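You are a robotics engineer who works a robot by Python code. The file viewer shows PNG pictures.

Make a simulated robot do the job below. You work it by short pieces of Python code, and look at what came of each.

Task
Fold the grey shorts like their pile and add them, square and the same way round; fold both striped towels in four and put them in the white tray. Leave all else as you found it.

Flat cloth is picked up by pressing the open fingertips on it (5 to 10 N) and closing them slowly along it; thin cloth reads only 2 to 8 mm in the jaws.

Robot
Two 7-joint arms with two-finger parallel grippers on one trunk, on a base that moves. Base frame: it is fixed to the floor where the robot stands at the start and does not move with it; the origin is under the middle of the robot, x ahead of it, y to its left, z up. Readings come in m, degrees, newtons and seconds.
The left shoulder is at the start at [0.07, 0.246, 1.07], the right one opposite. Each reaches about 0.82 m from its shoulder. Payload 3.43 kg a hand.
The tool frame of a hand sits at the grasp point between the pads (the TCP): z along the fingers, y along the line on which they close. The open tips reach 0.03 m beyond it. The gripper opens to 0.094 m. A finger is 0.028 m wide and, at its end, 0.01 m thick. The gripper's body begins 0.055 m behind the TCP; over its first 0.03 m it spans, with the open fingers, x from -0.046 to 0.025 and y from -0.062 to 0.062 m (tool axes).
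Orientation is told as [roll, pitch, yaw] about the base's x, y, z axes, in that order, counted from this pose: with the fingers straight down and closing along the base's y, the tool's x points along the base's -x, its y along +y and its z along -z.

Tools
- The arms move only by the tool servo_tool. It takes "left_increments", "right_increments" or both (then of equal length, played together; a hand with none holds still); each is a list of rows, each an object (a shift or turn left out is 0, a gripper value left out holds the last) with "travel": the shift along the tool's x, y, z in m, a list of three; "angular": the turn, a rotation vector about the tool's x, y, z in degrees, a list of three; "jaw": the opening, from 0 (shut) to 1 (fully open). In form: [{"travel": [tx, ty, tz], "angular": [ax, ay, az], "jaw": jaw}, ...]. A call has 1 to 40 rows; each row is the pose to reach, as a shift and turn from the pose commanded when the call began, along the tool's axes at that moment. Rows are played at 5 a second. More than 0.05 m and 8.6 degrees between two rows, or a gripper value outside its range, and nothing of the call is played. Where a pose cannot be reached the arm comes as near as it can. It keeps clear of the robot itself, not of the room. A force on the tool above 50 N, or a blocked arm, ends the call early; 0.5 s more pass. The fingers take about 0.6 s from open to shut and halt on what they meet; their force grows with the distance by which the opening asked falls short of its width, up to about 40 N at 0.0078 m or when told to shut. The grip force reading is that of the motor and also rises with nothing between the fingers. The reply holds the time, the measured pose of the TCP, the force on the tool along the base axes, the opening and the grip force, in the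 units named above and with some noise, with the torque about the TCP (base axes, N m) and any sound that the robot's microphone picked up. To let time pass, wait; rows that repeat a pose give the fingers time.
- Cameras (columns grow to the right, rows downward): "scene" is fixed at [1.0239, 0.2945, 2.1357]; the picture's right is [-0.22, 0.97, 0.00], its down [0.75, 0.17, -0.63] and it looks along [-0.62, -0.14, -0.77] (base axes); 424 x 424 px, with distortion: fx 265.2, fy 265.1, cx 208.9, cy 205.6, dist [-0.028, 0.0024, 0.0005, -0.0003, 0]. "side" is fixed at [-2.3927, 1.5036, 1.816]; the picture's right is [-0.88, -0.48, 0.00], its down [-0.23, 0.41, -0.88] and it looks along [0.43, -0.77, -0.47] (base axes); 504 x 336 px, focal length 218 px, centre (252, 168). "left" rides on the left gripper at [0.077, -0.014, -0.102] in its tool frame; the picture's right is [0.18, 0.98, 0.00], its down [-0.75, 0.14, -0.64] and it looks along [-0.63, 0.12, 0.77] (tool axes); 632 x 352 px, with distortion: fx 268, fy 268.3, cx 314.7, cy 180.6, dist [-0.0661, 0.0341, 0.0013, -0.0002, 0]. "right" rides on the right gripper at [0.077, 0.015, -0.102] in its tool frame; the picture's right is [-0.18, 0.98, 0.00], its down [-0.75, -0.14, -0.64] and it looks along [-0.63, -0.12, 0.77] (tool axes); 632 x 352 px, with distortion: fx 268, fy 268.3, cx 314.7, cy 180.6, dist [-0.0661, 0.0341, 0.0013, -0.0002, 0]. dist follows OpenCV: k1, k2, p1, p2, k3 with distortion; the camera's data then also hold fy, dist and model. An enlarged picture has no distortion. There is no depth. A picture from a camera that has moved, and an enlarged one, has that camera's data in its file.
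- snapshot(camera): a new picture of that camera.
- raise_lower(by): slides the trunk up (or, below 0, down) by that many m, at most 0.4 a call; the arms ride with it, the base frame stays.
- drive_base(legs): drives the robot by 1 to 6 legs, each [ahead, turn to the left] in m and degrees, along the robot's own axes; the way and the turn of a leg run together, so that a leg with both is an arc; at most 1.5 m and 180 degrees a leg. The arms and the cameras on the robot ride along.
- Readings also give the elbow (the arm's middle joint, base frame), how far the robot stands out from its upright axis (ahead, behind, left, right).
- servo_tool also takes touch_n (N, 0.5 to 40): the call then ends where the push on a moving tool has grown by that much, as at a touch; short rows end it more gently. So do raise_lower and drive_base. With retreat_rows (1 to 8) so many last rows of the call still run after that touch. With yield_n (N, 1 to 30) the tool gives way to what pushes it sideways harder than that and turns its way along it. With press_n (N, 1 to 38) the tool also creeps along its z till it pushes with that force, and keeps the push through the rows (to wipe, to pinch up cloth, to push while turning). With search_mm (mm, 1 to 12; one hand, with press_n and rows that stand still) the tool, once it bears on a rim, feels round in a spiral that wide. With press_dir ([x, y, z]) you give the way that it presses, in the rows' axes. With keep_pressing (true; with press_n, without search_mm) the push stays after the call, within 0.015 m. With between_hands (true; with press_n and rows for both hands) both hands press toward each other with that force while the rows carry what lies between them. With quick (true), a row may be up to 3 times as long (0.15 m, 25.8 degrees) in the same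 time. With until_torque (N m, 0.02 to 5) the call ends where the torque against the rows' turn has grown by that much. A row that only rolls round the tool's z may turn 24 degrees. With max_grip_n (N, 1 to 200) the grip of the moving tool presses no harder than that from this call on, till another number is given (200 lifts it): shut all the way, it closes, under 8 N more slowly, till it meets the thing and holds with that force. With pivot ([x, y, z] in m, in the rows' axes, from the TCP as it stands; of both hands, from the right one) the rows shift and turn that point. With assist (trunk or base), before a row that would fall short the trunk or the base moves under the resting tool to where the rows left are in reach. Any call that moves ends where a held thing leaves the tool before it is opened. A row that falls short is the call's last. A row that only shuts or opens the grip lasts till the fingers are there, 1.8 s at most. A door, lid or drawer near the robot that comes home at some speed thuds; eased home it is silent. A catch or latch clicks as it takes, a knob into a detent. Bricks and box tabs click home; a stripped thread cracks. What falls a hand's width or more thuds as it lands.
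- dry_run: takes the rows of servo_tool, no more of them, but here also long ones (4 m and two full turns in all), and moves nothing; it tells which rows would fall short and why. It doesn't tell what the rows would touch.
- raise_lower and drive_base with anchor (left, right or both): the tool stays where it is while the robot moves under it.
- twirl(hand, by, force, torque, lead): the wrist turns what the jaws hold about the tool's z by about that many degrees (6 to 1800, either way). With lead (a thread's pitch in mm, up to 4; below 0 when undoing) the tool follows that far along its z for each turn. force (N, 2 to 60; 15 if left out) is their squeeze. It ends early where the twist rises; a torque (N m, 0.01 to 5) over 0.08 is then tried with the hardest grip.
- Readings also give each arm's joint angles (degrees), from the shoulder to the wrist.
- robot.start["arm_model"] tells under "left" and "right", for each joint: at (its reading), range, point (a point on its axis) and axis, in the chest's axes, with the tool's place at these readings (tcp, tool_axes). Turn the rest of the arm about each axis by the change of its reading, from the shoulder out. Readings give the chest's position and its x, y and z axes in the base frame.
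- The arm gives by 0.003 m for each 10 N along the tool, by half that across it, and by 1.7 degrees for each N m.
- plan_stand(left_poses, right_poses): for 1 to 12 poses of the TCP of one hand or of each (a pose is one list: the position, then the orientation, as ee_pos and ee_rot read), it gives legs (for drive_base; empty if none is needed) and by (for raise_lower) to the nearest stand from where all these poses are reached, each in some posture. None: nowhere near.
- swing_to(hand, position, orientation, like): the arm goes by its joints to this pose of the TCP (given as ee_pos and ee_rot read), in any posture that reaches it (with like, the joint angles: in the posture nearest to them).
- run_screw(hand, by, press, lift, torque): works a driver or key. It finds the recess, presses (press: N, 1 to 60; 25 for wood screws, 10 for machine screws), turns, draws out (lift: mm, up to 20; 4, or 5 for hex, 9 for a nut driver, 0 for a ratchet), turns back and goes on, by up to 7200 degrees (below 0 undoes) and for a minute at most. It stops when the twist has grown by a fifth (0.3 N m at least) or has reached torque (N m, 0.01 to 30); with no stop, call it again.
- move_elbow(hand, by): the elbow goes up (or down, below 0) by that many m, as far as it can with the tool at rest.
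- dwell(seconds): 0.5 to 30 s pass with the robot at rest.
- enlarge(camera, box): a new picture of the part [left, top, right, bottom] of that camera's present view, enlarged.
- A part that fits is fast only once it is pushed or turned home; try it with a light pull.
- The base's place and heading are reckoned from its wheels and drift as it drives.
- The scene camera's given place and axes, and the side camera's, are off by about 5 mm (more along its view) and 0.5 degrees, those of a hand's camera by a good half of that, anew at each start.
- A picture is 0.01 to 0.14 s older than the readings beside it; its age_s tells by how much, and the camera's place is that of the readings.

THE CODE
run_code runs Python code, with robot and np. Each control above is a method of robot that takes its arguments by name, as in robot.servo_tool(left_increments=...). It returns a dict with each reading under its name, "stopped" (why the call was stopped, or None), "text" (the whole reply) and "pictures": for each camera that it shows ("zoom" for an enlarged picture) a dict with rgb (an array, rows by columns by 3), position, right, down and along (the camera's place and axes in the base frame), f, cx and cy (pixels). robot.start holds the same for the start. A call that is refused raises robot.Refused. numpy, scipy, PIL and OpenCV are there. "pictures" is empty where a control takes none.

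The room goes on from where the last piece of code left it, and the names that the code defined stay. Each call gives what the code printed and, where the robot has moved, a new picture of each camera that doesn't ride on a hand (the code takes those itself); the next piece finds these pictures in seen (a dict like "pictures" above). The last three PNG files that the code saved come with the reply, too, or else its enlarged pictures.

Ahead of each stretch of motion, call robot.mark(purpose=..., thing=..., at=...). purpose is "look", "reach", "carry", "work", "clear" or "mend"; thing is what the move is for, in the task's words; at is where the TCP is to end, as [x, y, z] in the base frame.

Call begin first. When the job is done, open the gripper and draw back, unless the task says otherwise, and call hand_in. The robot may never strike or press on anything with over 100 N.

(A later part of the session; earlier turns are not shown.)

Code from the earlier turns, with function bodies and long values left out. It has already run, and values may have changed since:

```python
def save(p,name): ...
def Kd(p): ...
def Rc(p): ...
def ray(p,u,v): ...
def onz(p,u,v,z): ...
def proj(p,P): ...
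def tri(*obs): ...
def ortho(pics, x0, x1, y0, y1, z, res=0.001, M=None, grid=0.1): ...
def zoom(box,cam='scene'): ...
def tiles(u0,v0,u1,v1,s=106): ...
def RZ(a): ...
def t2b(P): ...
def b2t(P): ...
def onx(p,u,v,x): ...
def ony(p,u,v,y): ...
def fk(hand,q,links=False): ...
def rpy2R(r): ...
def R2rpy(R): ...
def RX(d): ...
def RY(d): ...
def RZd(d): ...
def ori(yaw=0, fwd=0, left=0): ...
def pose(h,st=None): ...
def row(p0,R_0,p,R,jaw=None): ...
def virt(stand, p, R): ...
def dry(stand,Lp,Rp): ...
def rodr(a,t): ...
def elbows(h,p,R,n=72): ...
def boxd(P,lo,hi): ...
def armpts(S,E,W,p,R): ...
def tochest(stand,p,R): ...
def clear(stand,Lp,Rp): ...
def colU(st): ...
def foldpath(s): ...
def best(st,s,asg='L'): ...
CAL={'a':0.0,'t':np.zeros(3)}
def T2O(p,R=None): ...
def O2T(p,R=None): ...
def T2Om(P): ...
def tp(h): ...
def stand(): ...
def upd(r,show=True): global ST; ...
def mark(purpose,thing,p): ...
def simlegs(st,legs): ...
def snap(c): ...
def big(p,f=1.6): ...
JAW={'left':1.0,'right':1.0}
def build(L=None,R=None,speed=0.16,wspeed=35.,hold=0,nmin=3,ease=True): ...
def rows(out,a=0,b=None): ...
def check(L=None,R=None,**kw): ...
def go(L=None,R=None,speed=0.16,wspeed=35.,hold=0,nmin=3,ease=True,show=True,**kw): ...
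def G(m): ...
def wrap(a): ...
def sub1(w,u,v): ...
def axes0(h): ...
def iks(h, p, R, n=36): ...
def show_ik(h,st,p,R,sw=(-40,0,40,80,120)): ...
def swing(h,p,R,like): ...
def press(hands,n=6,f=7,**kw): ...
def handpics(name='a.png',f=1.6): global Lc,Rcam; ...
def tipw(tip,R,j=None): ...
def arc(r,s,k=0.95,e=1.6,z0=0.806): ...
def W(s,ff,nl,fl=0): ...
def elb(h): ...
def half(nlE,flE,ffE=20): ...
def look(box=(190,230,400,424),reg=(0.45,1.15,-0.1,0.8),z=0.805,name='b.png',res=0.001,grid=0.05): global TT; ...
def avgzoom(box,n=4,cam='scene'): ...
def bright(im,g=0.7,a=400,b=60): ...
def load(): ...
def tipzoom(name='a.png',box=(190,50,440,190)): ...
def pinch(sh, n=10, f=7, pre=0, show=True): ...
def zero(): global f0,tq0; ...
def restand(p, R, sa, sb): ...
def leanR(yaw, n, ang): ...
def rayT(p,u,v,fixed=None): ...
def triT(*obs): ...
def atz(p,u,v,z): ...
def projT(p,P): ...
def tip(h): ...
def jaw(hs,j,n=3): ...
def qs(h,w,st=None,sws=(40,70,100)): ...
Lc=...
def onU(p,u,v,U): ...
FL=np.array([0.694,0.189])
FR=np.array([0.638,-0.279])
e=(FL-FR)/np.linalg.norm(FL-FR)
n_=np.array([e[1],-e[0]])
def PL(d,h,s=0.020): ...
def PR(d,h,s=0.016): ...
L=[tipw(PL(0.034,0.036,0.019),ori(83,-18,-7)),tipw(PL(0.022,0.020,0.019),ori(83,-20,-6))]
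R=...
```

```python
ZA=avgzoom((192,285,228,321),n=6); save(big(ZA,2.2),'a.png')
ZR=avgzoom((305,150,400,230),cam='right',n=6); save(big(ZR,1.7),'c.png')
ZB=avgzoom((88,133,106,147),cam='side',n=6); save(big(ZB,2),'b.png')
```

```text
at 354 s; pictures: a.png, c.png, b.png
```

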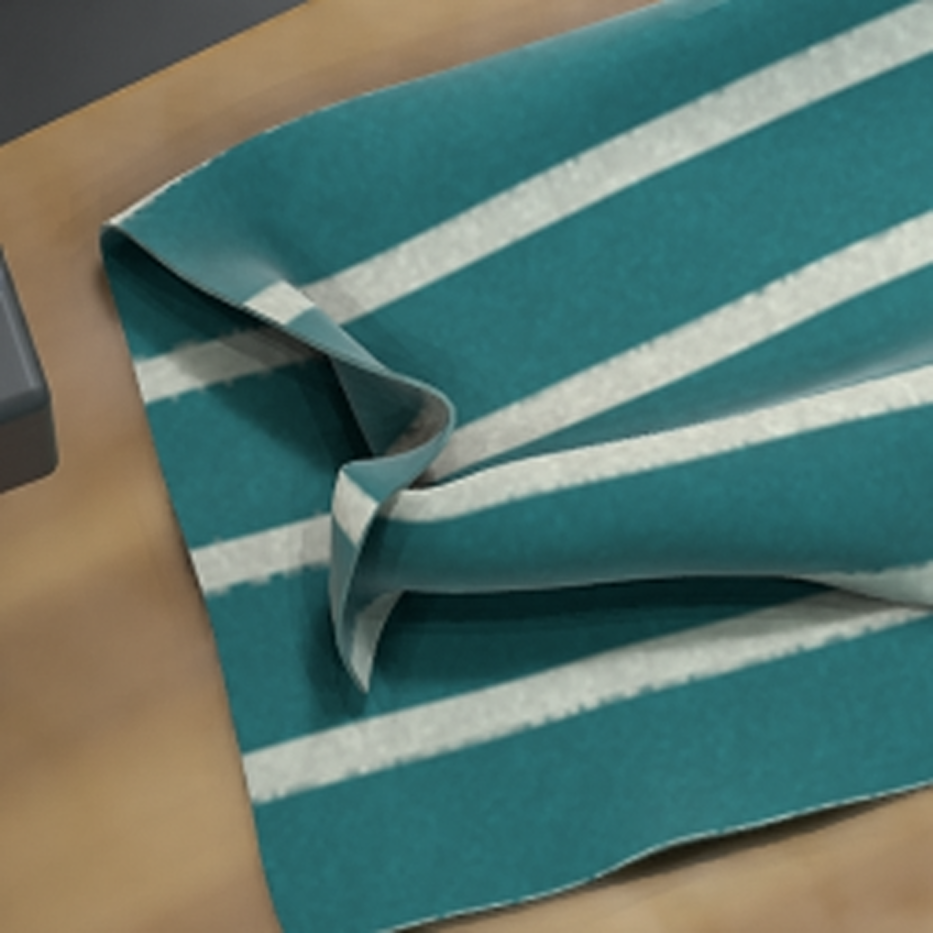

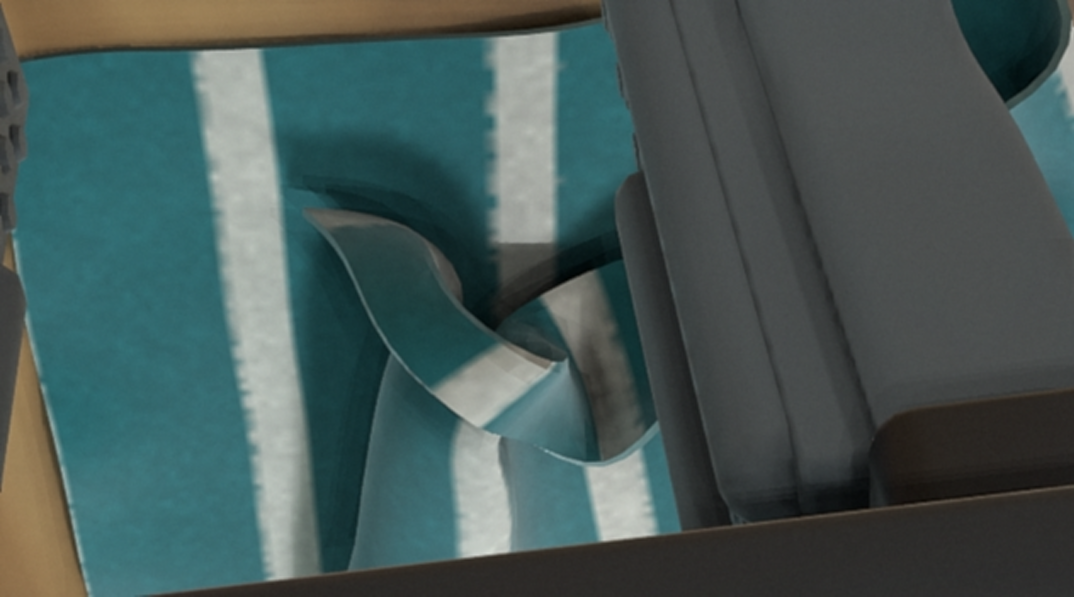

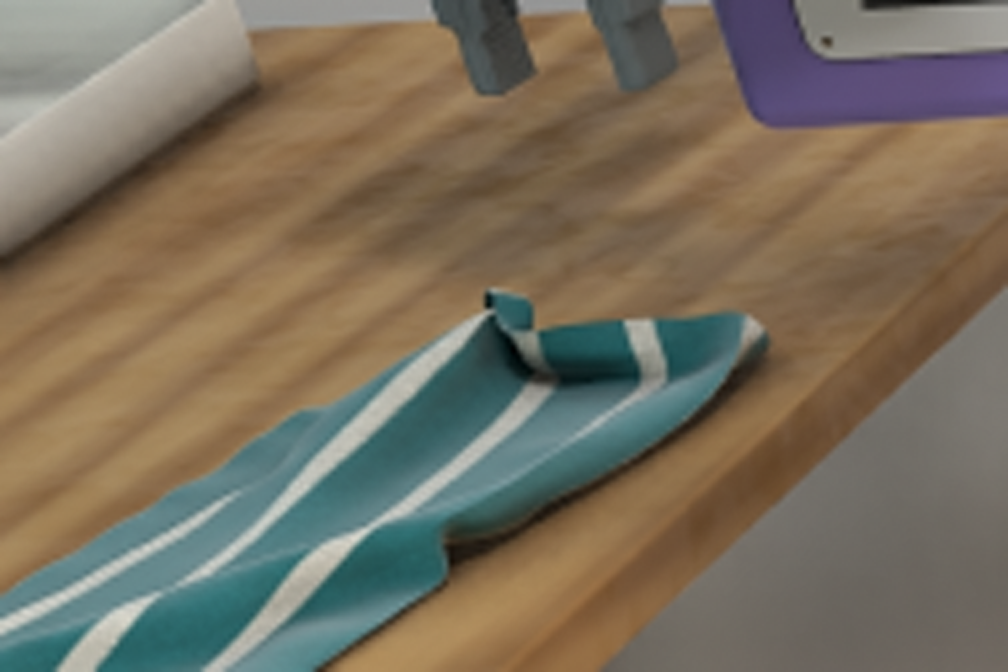

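```python
for nm,a,b in [('tip',(365,692),(305,212)),('s2 edge far',(335,500),(505,342)),('s2 edge near',(342,470),(562,362)),('s2 inner far',(356,548),(432,390)),('s2 inner near',(380,503),(485,428)),('edge mid',(333,610),(420,240)),('lower s8 edge',(246,757),(262,49)),('lower s7 edge',(192,550),(557,33))]:
    X,r=triT((ZA,a[0]/2.2,a[1]/2.2),(ZR,b[0]/1.7,b[1]/1.7)); print(nm,X.round(4),r, atz(ZA,a[0]/2.2,a[1]/2.2,0.802).round(4))
print(rayT(ZA,200,200)); print(rayT(ZR,300,150)); print(CAL)
```

```text
tip [ 0.5957 -0.2441  0.7998] [0.0004 0.0004] [ 0.5967 -0.2446  0.802 ]
s2 edge far [ 0.5698 -0.2378  0.8284] [0.0002 0.0002] [ 0.5614 -0.2341  0.802 ]
s2 edge near [ 0.5642 -0.2337  0.8291] [0.0012 0.0012] [ 0.5568 -0.2304  0.802 ]
s2 inner far [ 0.5809 -0.2386  0.8348] [0.0007 0.0007] [ 0.5715 -0.2344  0.802 ]
s2 inner near [ 0.5756 -0.231   0.836 ] [0.0008 0.0008] [ 0.5658 -0.2265  0.802 ]
edge mid [ 0.5807 -0.2435  0.8093] [0.0017 0.0017] [ 0.5801 -0.2435  0.802 ]
lower s8 edge [ 0.595  -0.2691  0.7936] [0.0001 0.0001] [ 0.5975 -0.2701  0.802 ]
lower s7 edge [ 0.5552 -0.262   0.7951] [0.0005 0.0005] [ 0.5579 -0.2631  0.802 ]
(array([ 0.9803, -0.4172,  2.1357]), array([-0.2974,  0.1461, -0.9435]))
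(array([ 0.5537, -0.4225,  1.0217]), array([ 0.0493,  0.6589, -0.7507]))
{'a': 0.0, 't': array([-0.0116,  0.0048,  0.    ])}
at 354 s; pictures: none, as the robot has not moved
```

```python
print(atz(ZR,305/1.7,212/1.7,0.807), atz(ZR,262/1.7,49/1.7,0.802), atz(ZR,557/1.7,33/1.7,0.802))
Rg=ori(150,0,0)
R=[tipw((0.597,-0.249,0.868),Rg,G(0.032))]
ok=check(None,R+[tipw((0.594,-0.246,0.807),Rg),tipw((0.615,-0.27,0.85),ori(135,20,0)),tipw((0.63,-0.275,0.815),ori(130,25,0))],speed=0.12,wspeed=45)
if ok:
    mark('mend','teal striped towel',R[-1][0]); go(None,R,speed=0.12,wspeed=45,hold=1)
    ZR2=avgzoom((230,70,410,220),cam='right',n=4); save(big(ZR2,1.7),'c.png'); handpics()
```

```text
[ 0.5941 -0.2496  0.807 ] [ 0.5935 -0.2746  0.802 ] [ 0.5548 -0.2666  0.802 ]
18 rows: every row is in reach
t 356.3 stopped: None stand [0.211, -0.132, 0.7, 0.08]
  left [0.6804 0.1759 0.8477] rpy [19.3  8.3 83.1] gap 0.002 grip 40.1 F [ 0.9 -0.5  0. ] q [110, 45, 40, 88, -31, -86, 130]
  right [ 0.5978 -0.2492  0.8982] rpy [  0.2   0.  149.9] gap 0.0319 grip 0.1 F [-0.5 -2.5 -2.7] q [120, 35, 48, 124, -61, -69, -53]
   right joints allow a turn about the tool's z of : [300.0, -130.0]
at 356 s; pictures: scene, side, c.png, a.png
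```

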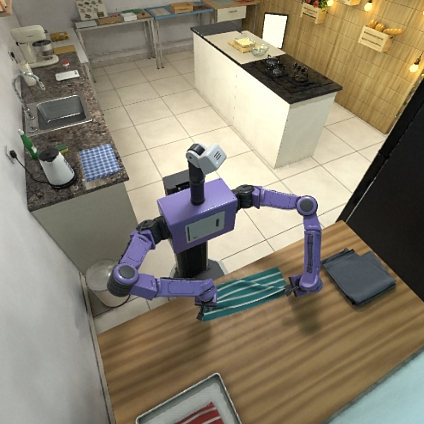

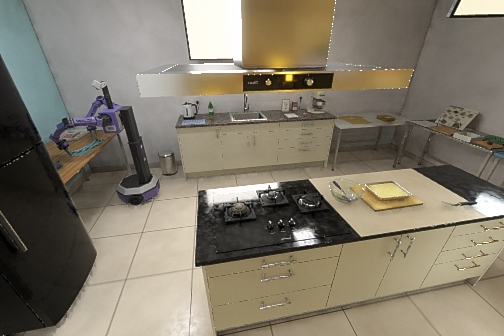

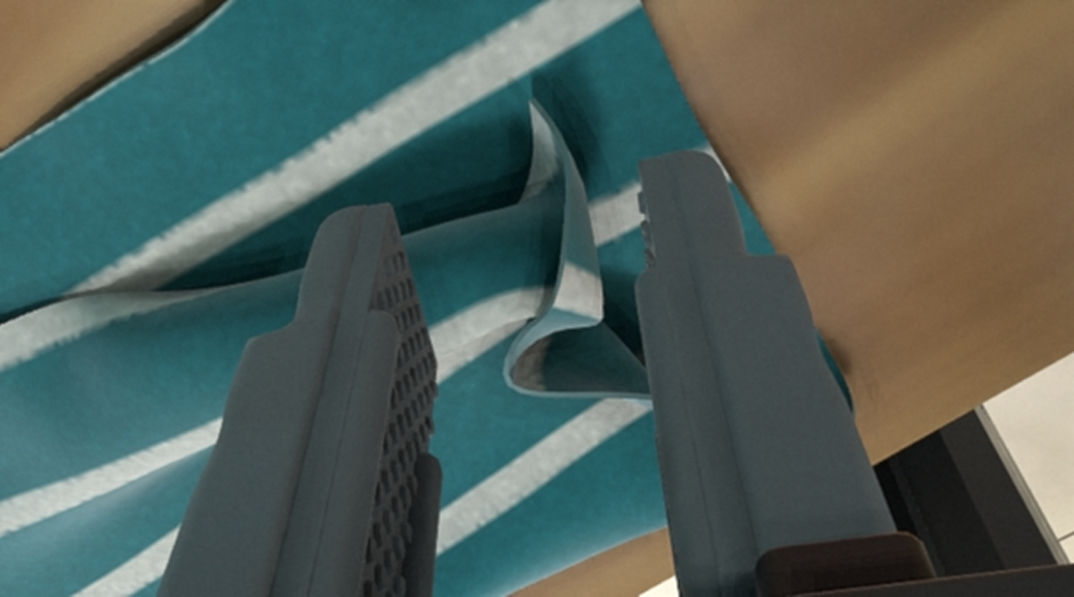

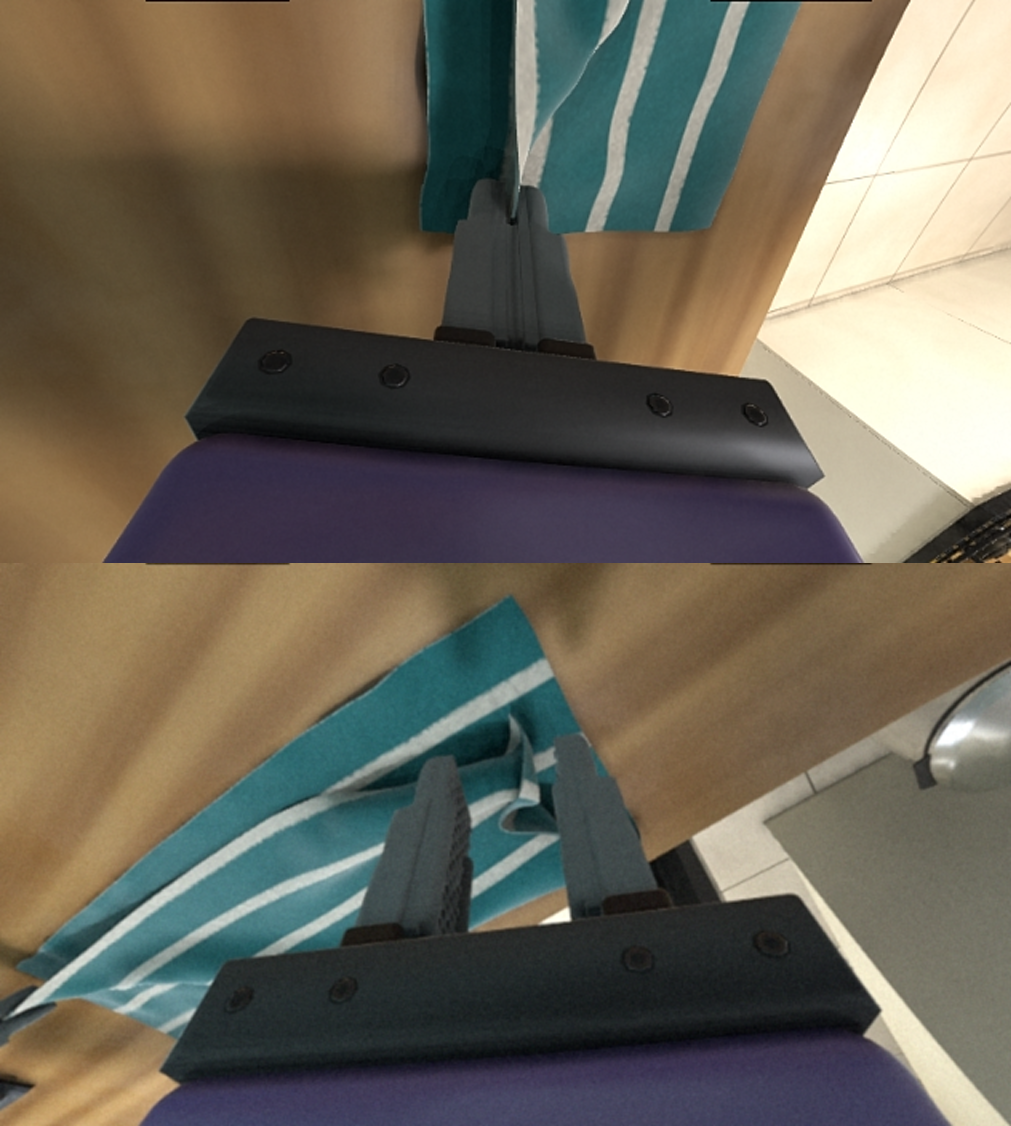

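```python
for nm,a,b in [('tip',(532,99),(305,212)),('s2 outer near',(603,315),(562,362)),('s2 outer far',(600,275),(505,342)),('s2 edge far',(562,262),(432,390)),('s2 edge near',(552,305),(485,428)),('lower s7 edge',(706,147),(487,39))]:
    X,r=triT((ZR2,a[0]/1.7,a[1]/1.7),(ZR,b[0]/1.7,b[1]/1.7)); print(nm,X.round(4),r)
for z in (0.805,0.815,0.825): print(z,atz(ZR2,522/1.7,202/1.7,z).round(4),atz(ZR2,405/1.7,236/1.7,z).round(4))
print('lower corner',atz(Rcam,512/1.6,(597-563)/1.6,0.802))
```

```text
tip [ 0.5953 -0.251   0.8066] [0.0018 0.0018]
s2 outer near [ 0.5641 -0.2413  0.8355] [0.002 0.002]
s2 outer far [ 0.5706 -0.2458  0.8344] [0.002 0.002]
s2 edge far [ 0.5804 -0.2446  0.8399] [0.0014 0.0014]
s2 edge near [ 0.5752 -0.238   0.8414] [0.0018 0.0018]
lower s7 edge [ 0.5647 -0.2704  0.8036] [0.0013 0.0013]
0.805 [ 0.5811 -0.2365  0.805 ] [ 0.5911 -0.2131  0.805 ]
0.815 [ 0.5851 -0.2397  0.815 ] [ 0.5946 -0.2175  0.815 ]
0.825 [ 0.589 -0.243  0.825] [ 0.598 -0.222  0.825]
lower corner [ 0.6325 -0.2835  0.802 ]
at 356 s; pictures: none, as the robot has not moved
```

```python
C=np.array([0.5935,-0.2497])
R=[tipw((C[0]+0.003,C[1]-0.002,0.835),Rg,G(0.028)),tipw((C[0],C[1],0.8065),Rg,G(0.026))]
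mark('mend','teal striped towel',R[-1][0]); go(None,R,speed=0.06,show=False); jaw(['right'],0.,n=4)
ZR3=avgzoom((230,70,410,220),cam='right',n=3); save(big(ZR3,1.7),'c.png')
```

```text
t 359.6 stopped: None stand [0.211, -0.132, 0.7, 0.081]
  left [0.6805 0.1759 0.8477] rpy [19.3  8.3 83.1] gap 0.002 grip 39.9 F [ 1.2 -0.6  0.3] q [110, 45, 40, 87, -31, -86, 130]
  right [ 0.5933 -0.2497  0.8361] rpy [  0.   -0.2 149.9] gap 0.0057 grip 41.4 F [-0.3 -1.8 -2.8] q [112, 32, 45, 122, -73, -62, -51]
   left_mean force : [1.21, 0.13, 0.28]
   right_mean force : [0.94, -1.69, -2.74]
   right joints allow a turn about the tool's z of : [300.0, -120.0]
at 360 s; pictures: scene, side, c.png
```

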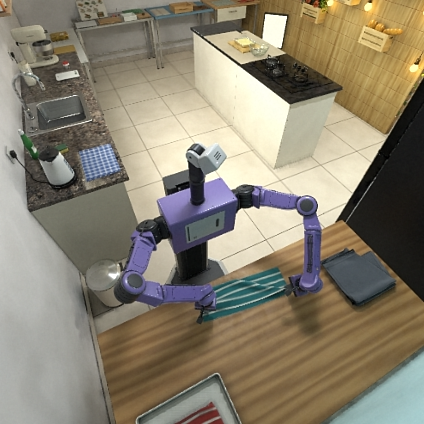

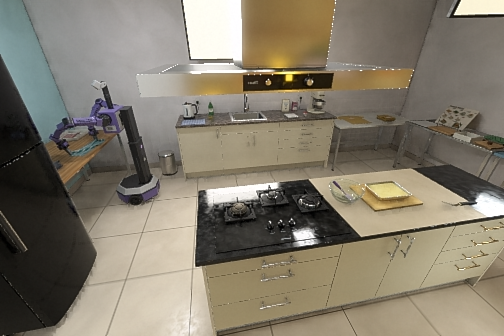

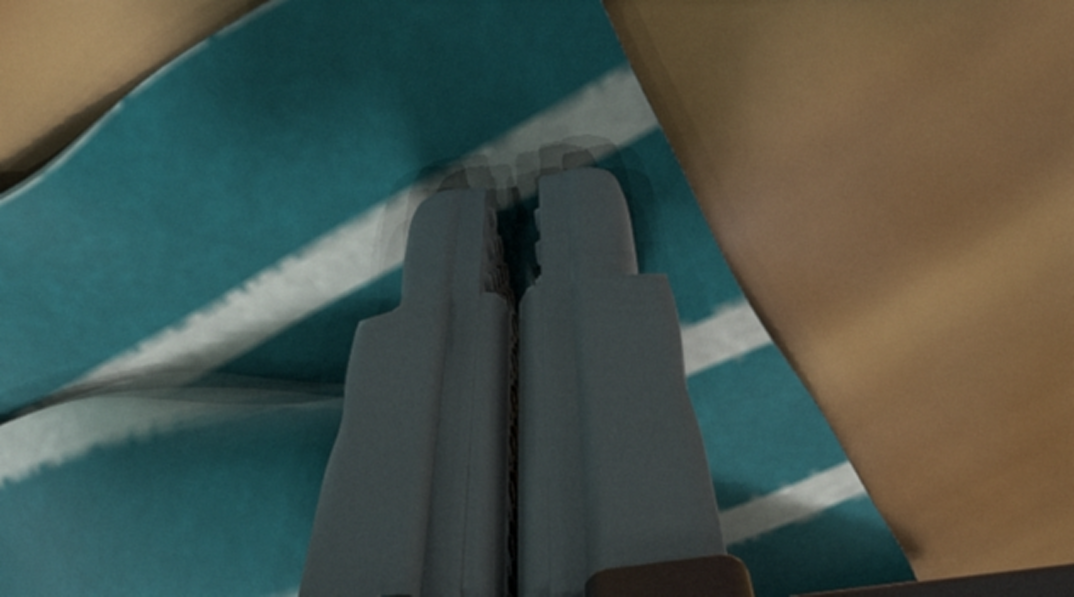

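```python
L=[tipw(PL(0.028,0.032,0.019),ori(83,-18,-6)),tipw(PL(0.036,0.048,0.018),ori(83,-18,-6))]
R=[tipw((0.598,-0.258,0.830),ori(143,8,0)),tipw((0.610,-0.273,0.850),ori(130,20,0))]
if check(L,R,speed=0.05,wspeed=25):
    mark('mend','teal striped towel',R[-1][0]); go(L,R,speed=0.05,wspeed=25,hold=2)
    look(box=(150,240,330,400),reg=(0.40,0.90,-0.4,0.3),z=0.802,res=0.0007)
    save(big(avgzoom((60,125,110,162),cam='side'),2),'a.png')
    handpics('c.png')
```

```text
9 rows: every row is in reach
t 365.1 stopped: None stand [0.211, -0.132, 0.7, 0.081]
  left [0.6659 0.1778 0.8762] rpy [17.4  7.9 83.3] gap 0.002 grip 40.1 F [ 1.3 -0.9 -0.3] q [116, 50, 40, 95, -34, -87, 134]
  right [ 0.5995 -0.273   0.8785] rpy [-15.9  13.  128.4] gap 0.0056 grip 40.1 F [-1.  -1.8 -1.8] q [122, 38, 40, 137, -100, -64, -9]
   left_mean force : [1.74, -0.1, -0.26]
   right_mean force : [0.71, -1.46, -1.85]
   left joints allow a turn about the tool's z of : [330.0, -100.0]
   right joints allow a turn about the tool's z of : [180.0, -220.0]
at 367 s; pictures: scene, side, b.png, a.png, c.png
```

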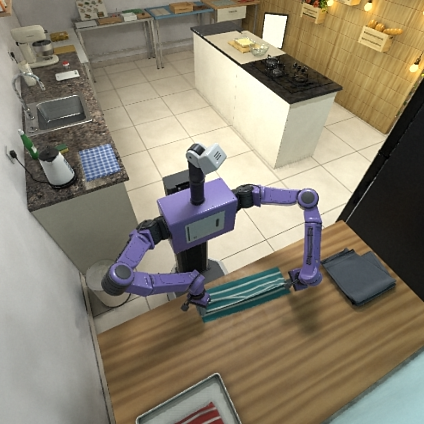

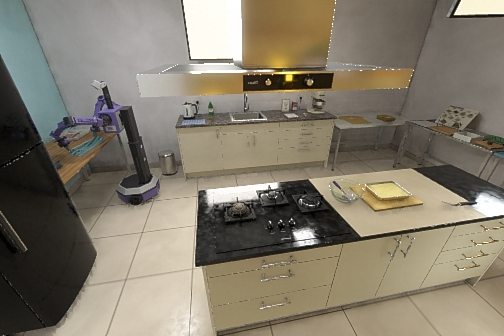

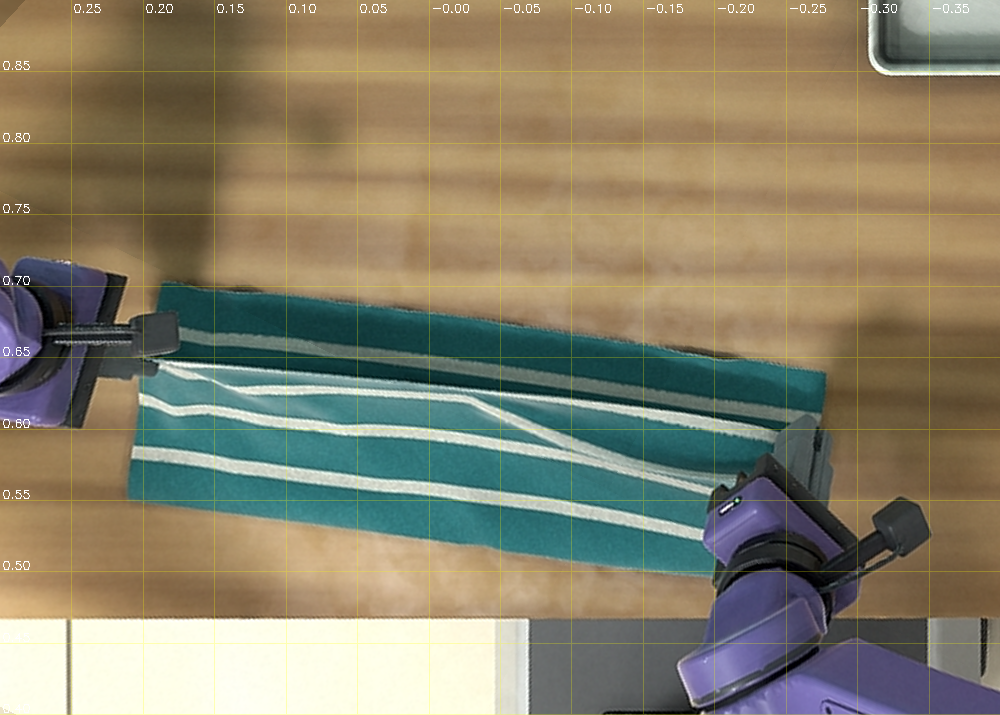

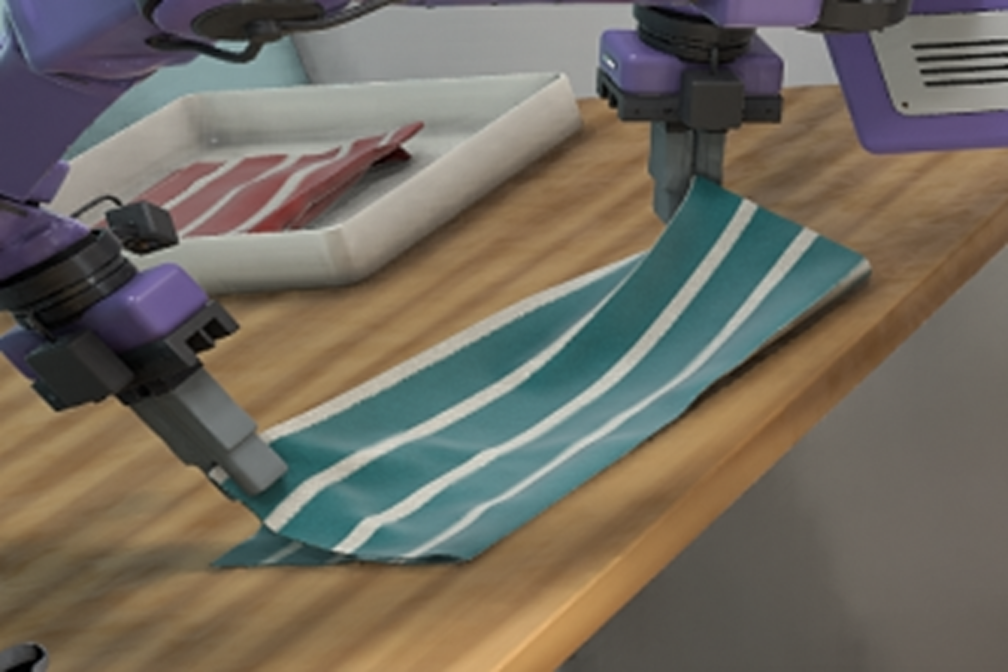

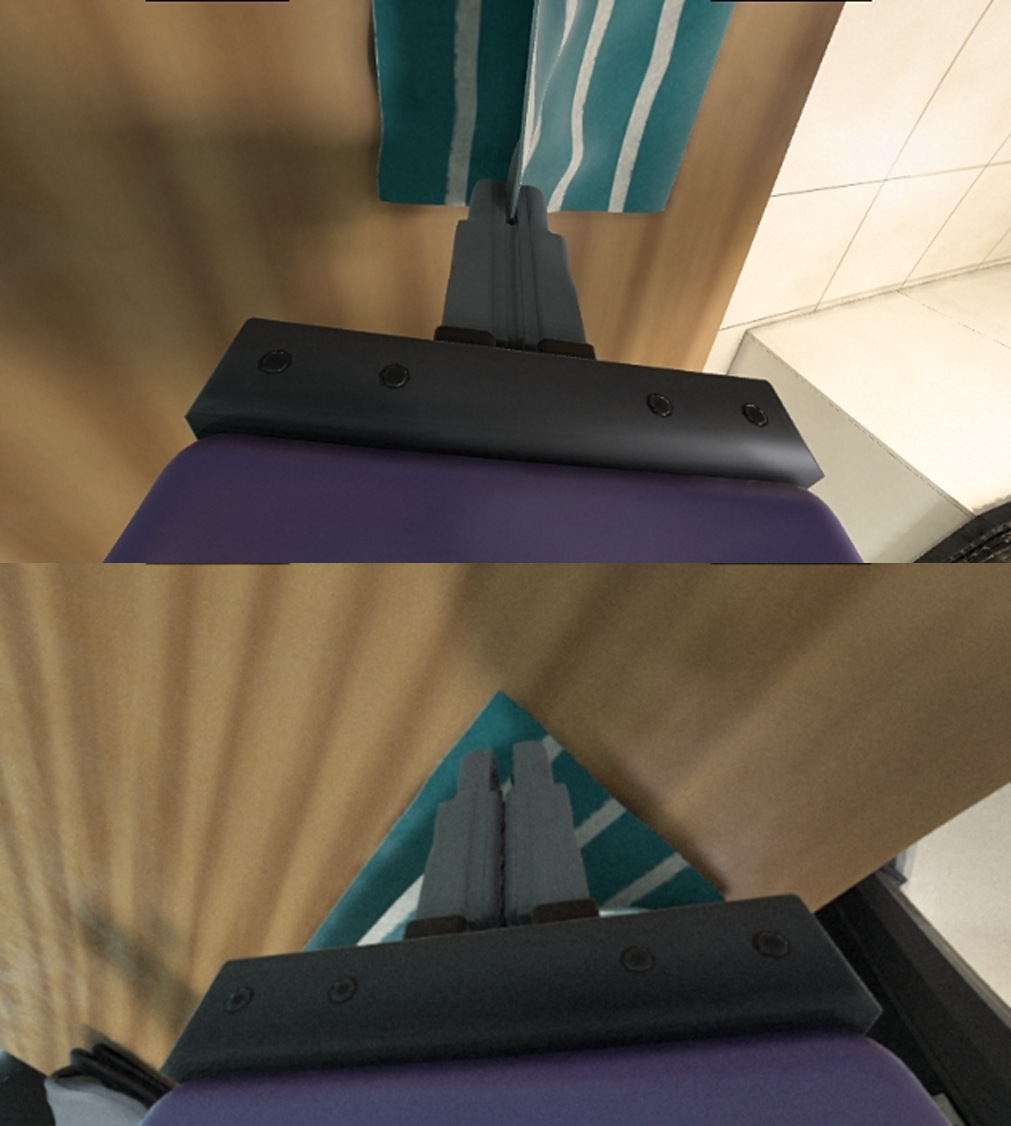

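```python
FRr=atz(Rcam,499/1.6,(690-563)/1.6,0.802); FLl=atz(Lc,378/1.6,202/1.6,0.802); print(FRr,FLl, atz(Lc,664/1.6,211/1.6,0.805), atz(Rcam,730/1.6,(900-563)/1.6,0.806))
FL=FLl[:2].copy(); FR=FRr[:2].copy(); e=(FL-FR)/np.linalg.norm(FL-FR); n_=np.array([e[1],-e[0]]); print(np.linalg.norm(FL-FR),np.degrees(np.arctan2(e[0],e[1])))
print(PL(0.022,0.02,0.018),PR(0.014,0.018,0.003),tip('left'),tip('right'))
```

```text
[ 0.6377 -0.2841  0.802 ] [0.6968 0.1828 0.802 ] [0.5497 0.202  0.805 ] [ 0.4979 -0.27    0.806 ]
0.47064820643269295 7.216811020964917
[0.6727 0.1677 0.82  ] [ 0.6242 -0.2794  0.818 ] [0.6566 0.1749 0.8478] [ 0.61   -0.273   0.8504]
at 367 s; pictures: none, as the robot has not moved
```

```python
L=[tipw(PL(0.027,0.016,0.016),ori(83,-20,-5))]
R=[tipw(PR(0.016,0.019,0.003),ori(125,27,0))]
L2=[tipw(PL(0.020,0.013,0.016),ori(83,-20,-5),G(0.018)),tipw(PL(-0.008,0.013,0.016),ori(83,-18,-4),G(0.028)),tipw(PL(-0.018,0.04,0.005),ori(78,-14,-3),G(0.032))]
R2=[tipw(PR(0.014,0.020,0.001),ori(125,27,0),G(0.022)),tipw(PR(-0.004,0.028,-0.022),ori(125,25,0),G(0.035)),tipw(PR(-0.015,0.05,-0.045),ori(120,20,0),G(0.04))]
L3=[tipw((0.675,0.205,0.885),ori(40,-5,0),G(0.042)),tipw((0.625,0.19,0.875),ori(-7,0,-5),G(0.045))]
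R3=[tipw((0.65,-0.38,0.90),ori(105,10,0),G(0.042)),tipw((0.64,-0.43,0.93),ori(90,4,0),G(0.042))]
if check(L+L2+L3,R+R2+R3,speed=0.1,wspeed=45):
    mark('work','teal striped towel',L[-1][0]); go(L,R,speed=0.05,wspeed=20,show=False)
    mark('clear','teal striped towel',L2[-1][0]); go(L2,R2,speed=0.06,wspeed=30,show=False)
    mark('reach','teal striped towel',L3[-1][0]); go(L3,R3,speed=0.14,wspeed=42,hold=1)
    look(box=(150,240,330,400),reg=(0.40,0.90,-0.4,0.3),z=0.802,res=0.0007)
    save(big(avgzoom((60,125,110,162),cam='side'),2),'a.png')
    handpics('c.png')
```

```text
19 rows: every row is in reach
t 375.3 stopped: None stand [0.211, -0.132, 0.7, 0.081]
  left [0.6245 0.1924 0.9048] rpy [-5.1 -0.4 -7.1] gap 0.0449 grip 0.0 F [ 0.3  0.1 -0.3] q [120, 77, 48, 120, -61, -86, 57]
  right [ 0.6386 -0.4297  0.9595] rpy [-3.8  0.3 89.9] gap 0.0407 grip 0.0 F [-0.2 -1.8 -2. ] q [149, 64, 24, 124, -56, -80, -22]
   left joints allow a turn about the tool's z of : [230.0, -220.0]
   right joints allow a turn about the tool's z of : [290.0, -150.0]
at 375 s; pictures: scene, side, b.png, a.png, c.png
```

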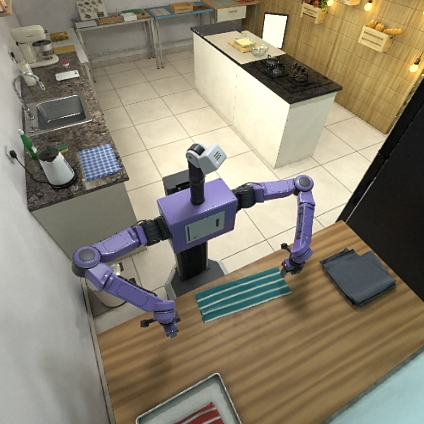

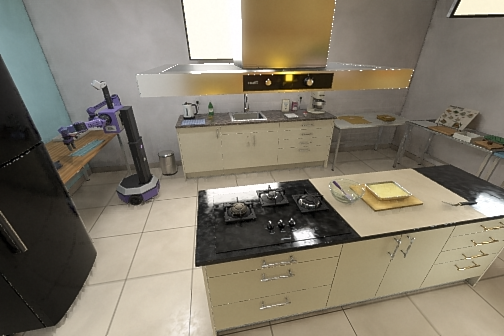

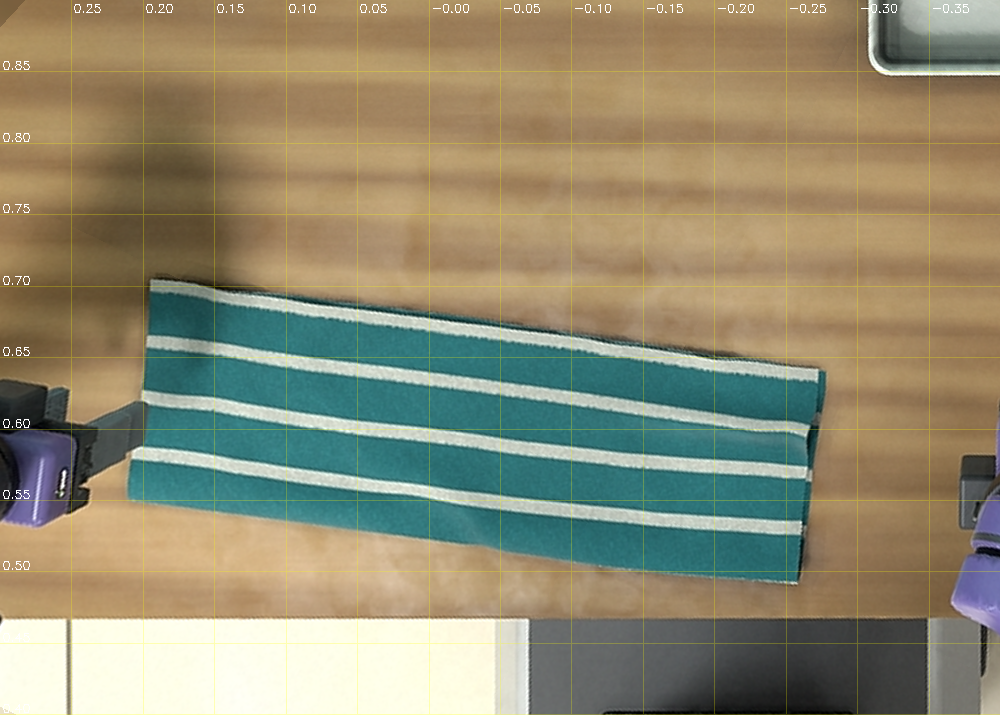

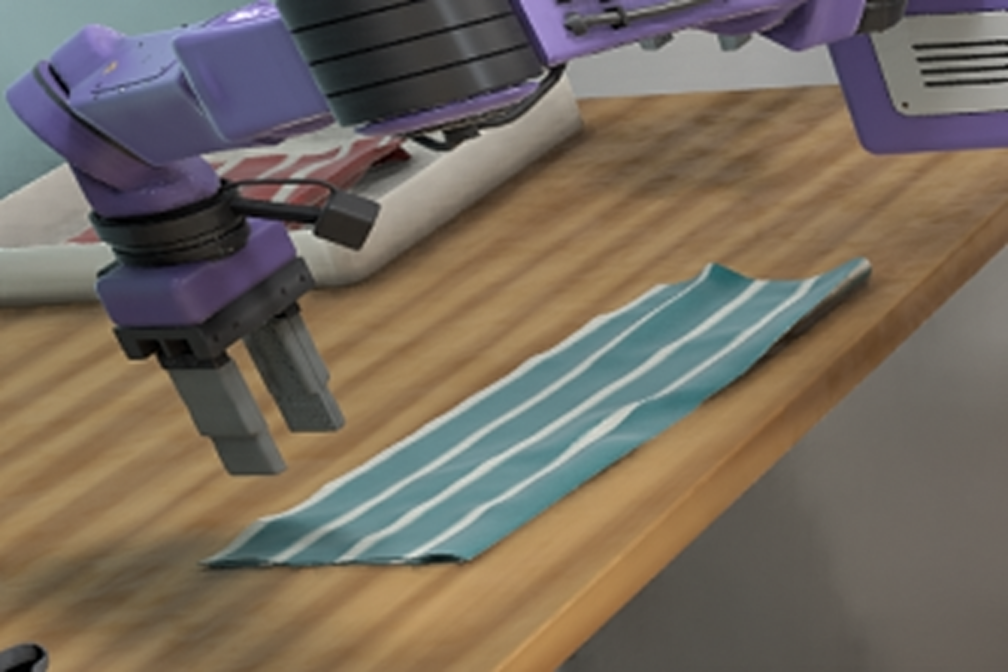

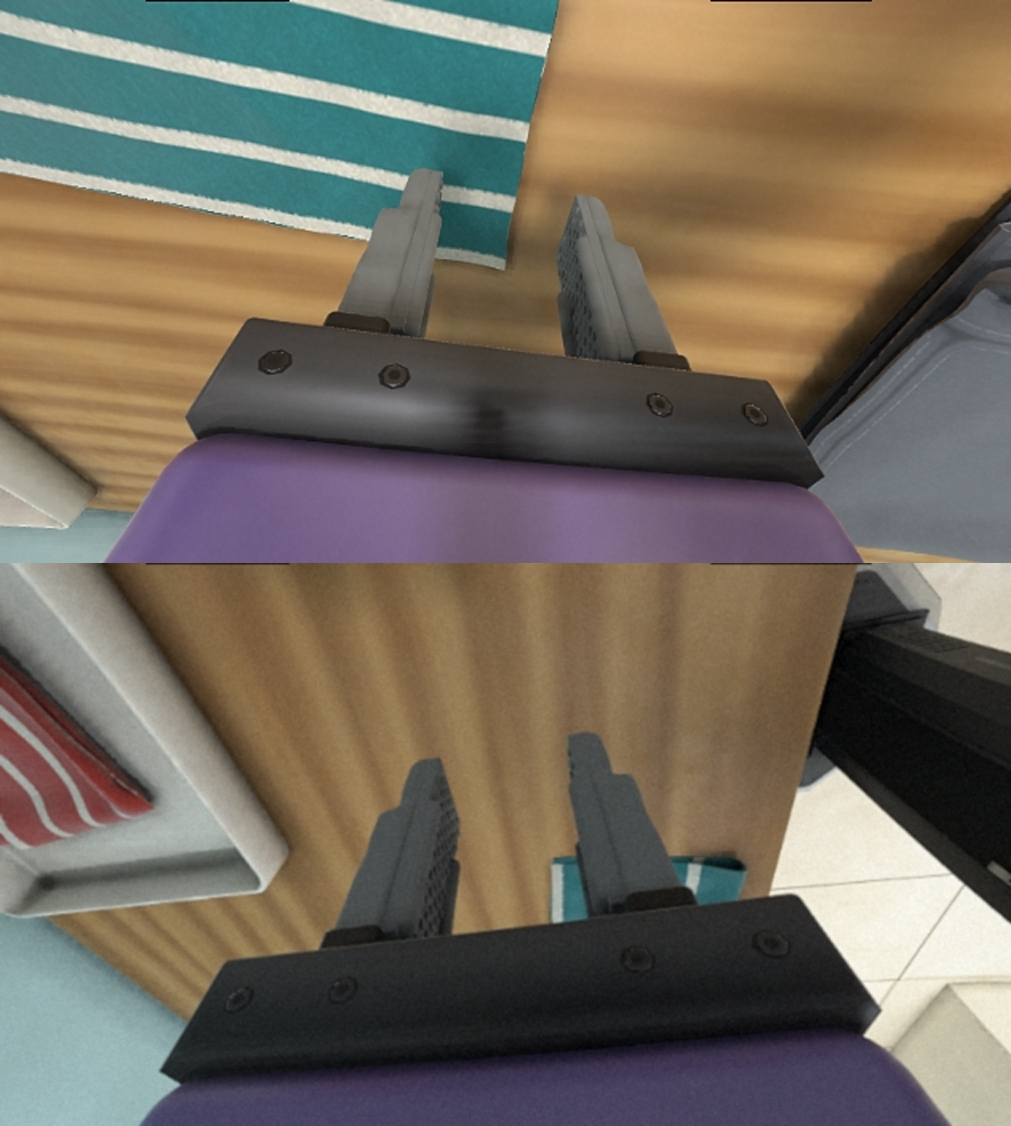

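```python
print(stand(),tip('left'),tip('right'),JAW)
ZL=avgzoom((240,0,420,190),cam='left',n=3); save(big(ZL,1.6),'c.png')
for u,v in [(558,0),(546,55),(528,135),(513,208),(505,268)]: print(atz(Lc,u/1.6,v/1.6,0.804).round(4))
for u,v in [(553,857-563),(745,865-563)]: print('R',atz(Rcam,u/1.6,v/1.6,0.805).round(4))
```

```text
(np.float64(0.211), np.float64(-0.132), np.float64(0.7), 0.081) [0.6244 0.1897 0.8749] [ 0.6406 -0.4299  0.9296] {'left': np.float64(0.4787234042553191), 'right': np.float64(0.4468085106382979)}
[0.5626 0.2018 0.804 ]
[0.5829 0.1995 0.804 ]
[0.6181 0.1951 0.804 ]
[0.6579 0.1908 0.804 ]
[0.6981 0.189  0.804 ]
R [ 0.637  -0.2855  0.805 ]
R [ 0.4897 -0.258   0.805 ]
at 375 s; pictures: c.png
```

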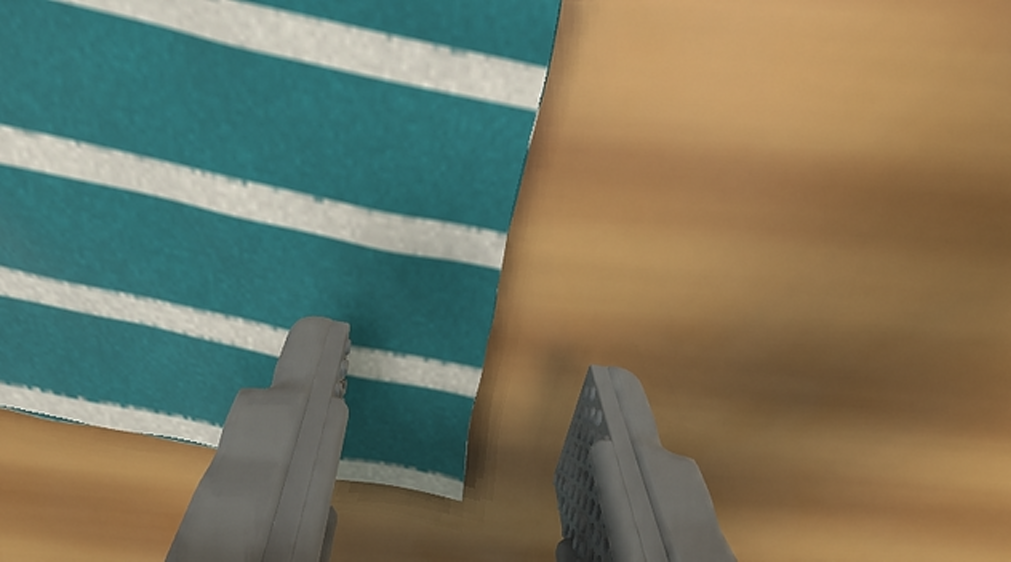

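```python
E0=np.array([0.623,0.1946]); E1=np.array([0.562,-0.275]); g=(E1-E0)/np.linalg.norm(E1-E0)
def PE(x,z): return np.r_[E0+x*g,z]
Rp=ori(-7,0,-5)
L=[tipw(PE(0.0165,0.83),Rp,G(0.045)),tipw(PE(0.0175,0.807),Rp,G(0.045))]
arc=[tipw(PE(x,z),ori(-7,0,l)) for x,z,l in [(0.040,0.835,-5),(0.097,0.90,-5),(0.178,0.958,-4),(0.243,0.968,-3),(0.319,0.925,-2),(0.390,0.865,-2),(0.433,0.826,-2)]]
rel=[tipw(PE(0.436,0.816),ori(-7,0,-3),G(0.012)),tipw(PE(0.46,0.816),ori(-7,0,-9),G(0.03)),tipw(PE(0.503,0.817),ori(-7,0,-16),G(0.034)),tipw(PE(0.51,0.86),ori(-7,0,-16),G(0.036))]
if check(L+arc+rel,None,speed=0.16):
    mark('reach','teal striped towel',L[-1][0]); go(L,None,speed=0.08,show=False)
    press(['left'],n=6,f=7)
    pinch({'left':np.r_[0.016*g,0]})
    handpics('c.png'); save(big(avgzoom((60,125,110,162),cam='side'),2),'a.png')
```

```text
26 rows: every row is in reach
t 378.6 stopped: None stand [0.211, -0.132, 0.7, 0.082]
  left [0.6212 0.18   0.8332] rpy [-4.1 -0.9 -7.1] gap 0.0452 grip 0.7 F [-0.5  2.1  7.4] q [109, 71, 46, 117, -74, -72, 56]
  right [ 0.6378 -0.4292  0.9597] rpy [-3.8  0.3 89.9] gap 0.0407 grip 0.1 F [-0.5 -1.5 -1.7] q [149, 64, 24, 124, -56, -80, -22]
   left_mean force : [-0.99, 0.52, 4.86]
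   right_mean force : [0.68, -1.39, -1.81]
   left joints allow a turn about the tool's z of : [230.0, -230.0]
t 386.1 stopped: None stand [0.211, -0.132, 0.7, 0.082]
  left [0.6192 0.1636 0.8323] rpy [-4.8 -0.8 -7.2] gap 0.0062 grip 17.3 F [0.3 1.7 7. ] q [109, 69, 46, 118, -74, -70, 58]
  right [ 0.6379 -0.4293  0.9599] rpy [-3.8  0.3 89.9] gap 0.0407 grip 0.1 F [-0.3 -1.9 -2.8] q [149, 64, 24, 124, -56, -80, -22]
   left_mean force : [-0.68, 1.74, 6.79]
   right_mean force : [0.91, -1.31, -2.47]
   left joints allow a turn about the tool's z of : [230.0, -230.0]
at 386 s; pictures: scene, side, c.png, a.png
```

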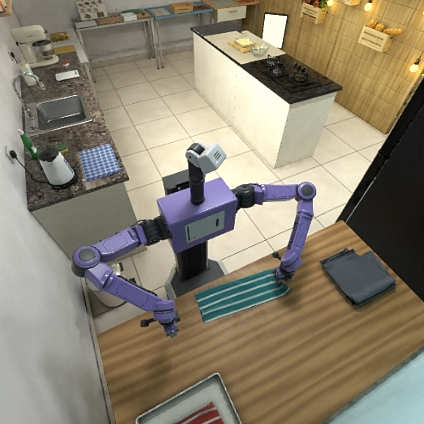

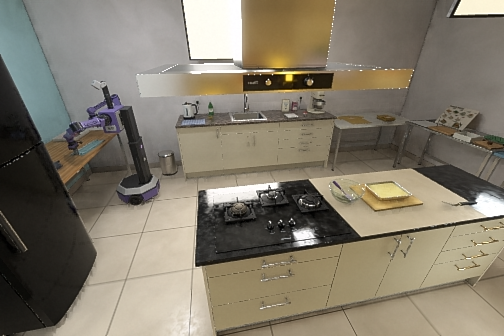

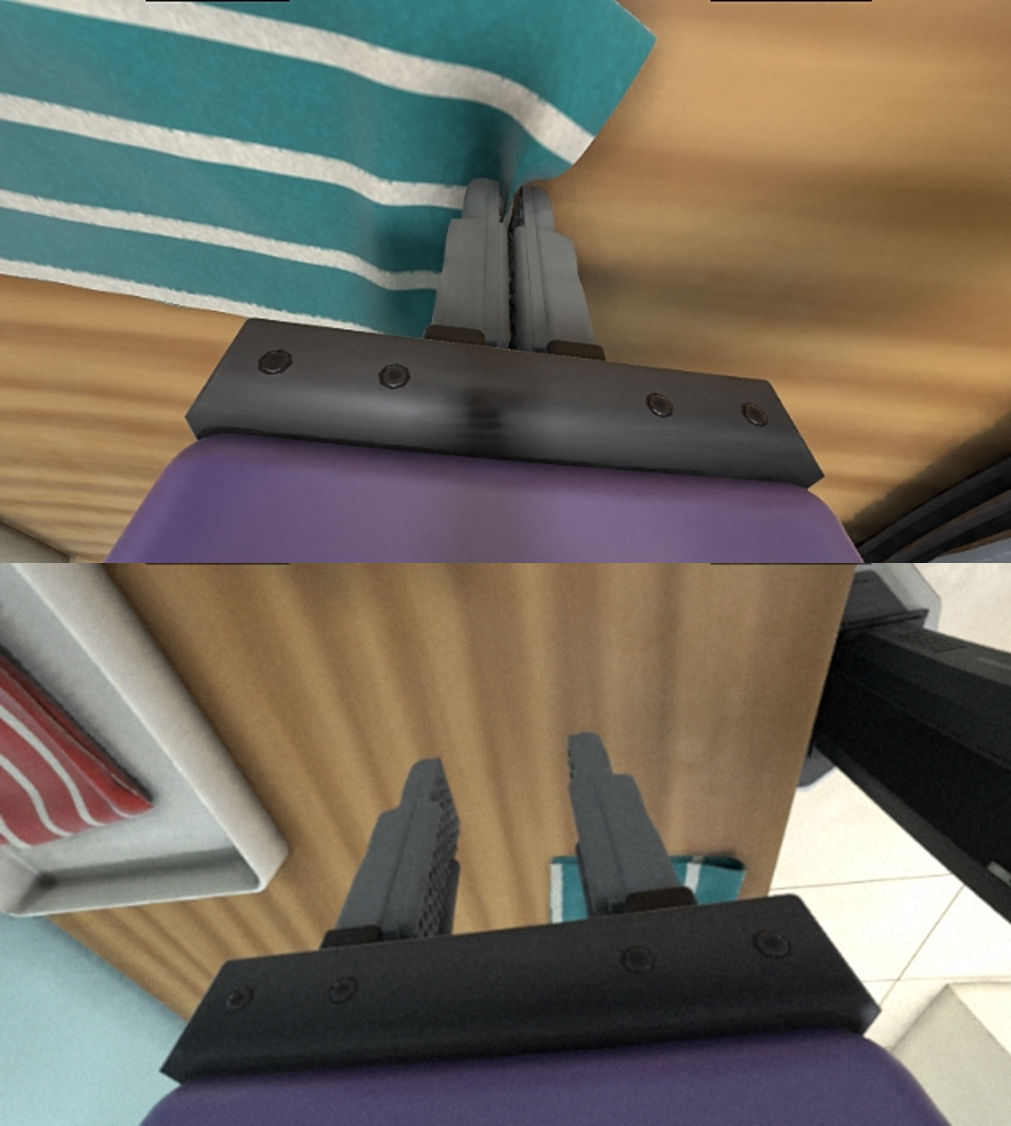

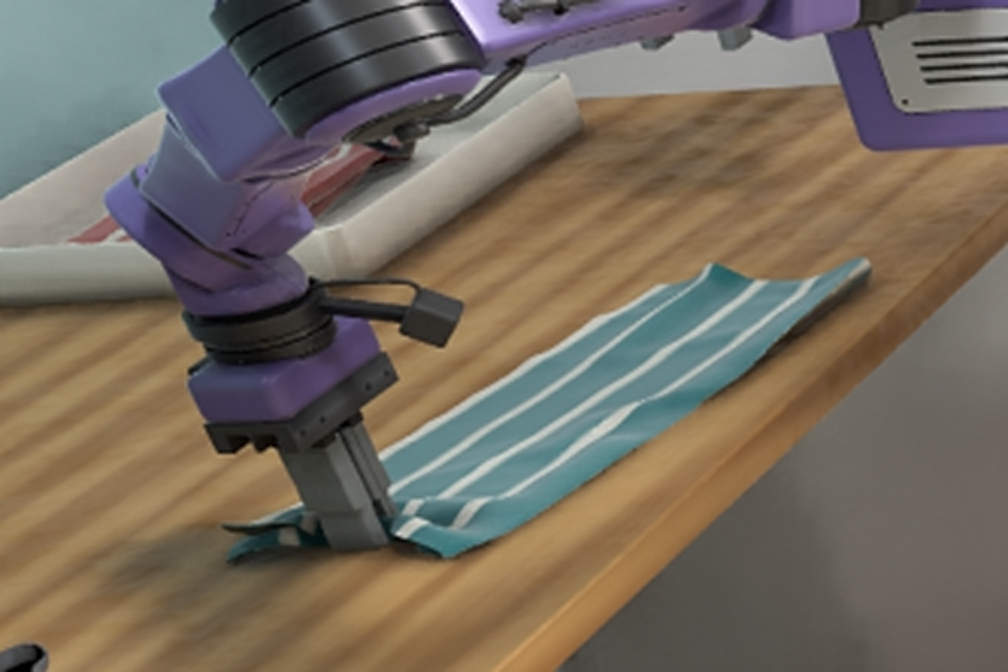

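```python
mark('work','teal striped towel',arc[-1][0]); go(arc,None,speed=0.16,hold=1)
look(box=(150,240,330,400),reg=(0.40,0.90,-0.4,0.3),z=0.802,res=0.0007)
save(big(avgzoom((70,120,110,158),cam='side'),2),'a.png')
handpics('c.png')
```

```text
t 390.5 stopped: None stand [0.211, -0.132, 0.7, 0.081]
  left [ 0.5677 -0.2349  0.8532] rpy [-2.2 -0.2 -6.6] gap 0.006 grip 16.9 F [-0.2  0.8  0.3] q [105, -6, 61, 96, -58, -66, 105]
  right [ 0.6384 -0.4292  0.9596] rpy [-3.7  0.3 89.9] gap 0.0407 grip 0.1 F [ 0.1 -1.9 -2.2] q [149, 64, 24, 124, -56, -80, -22]
   left joints allow a turn about the tool's z of : [290.0, -80.0]
at 390 s; pictures: scene, side, b.png, a.png, c.png
```

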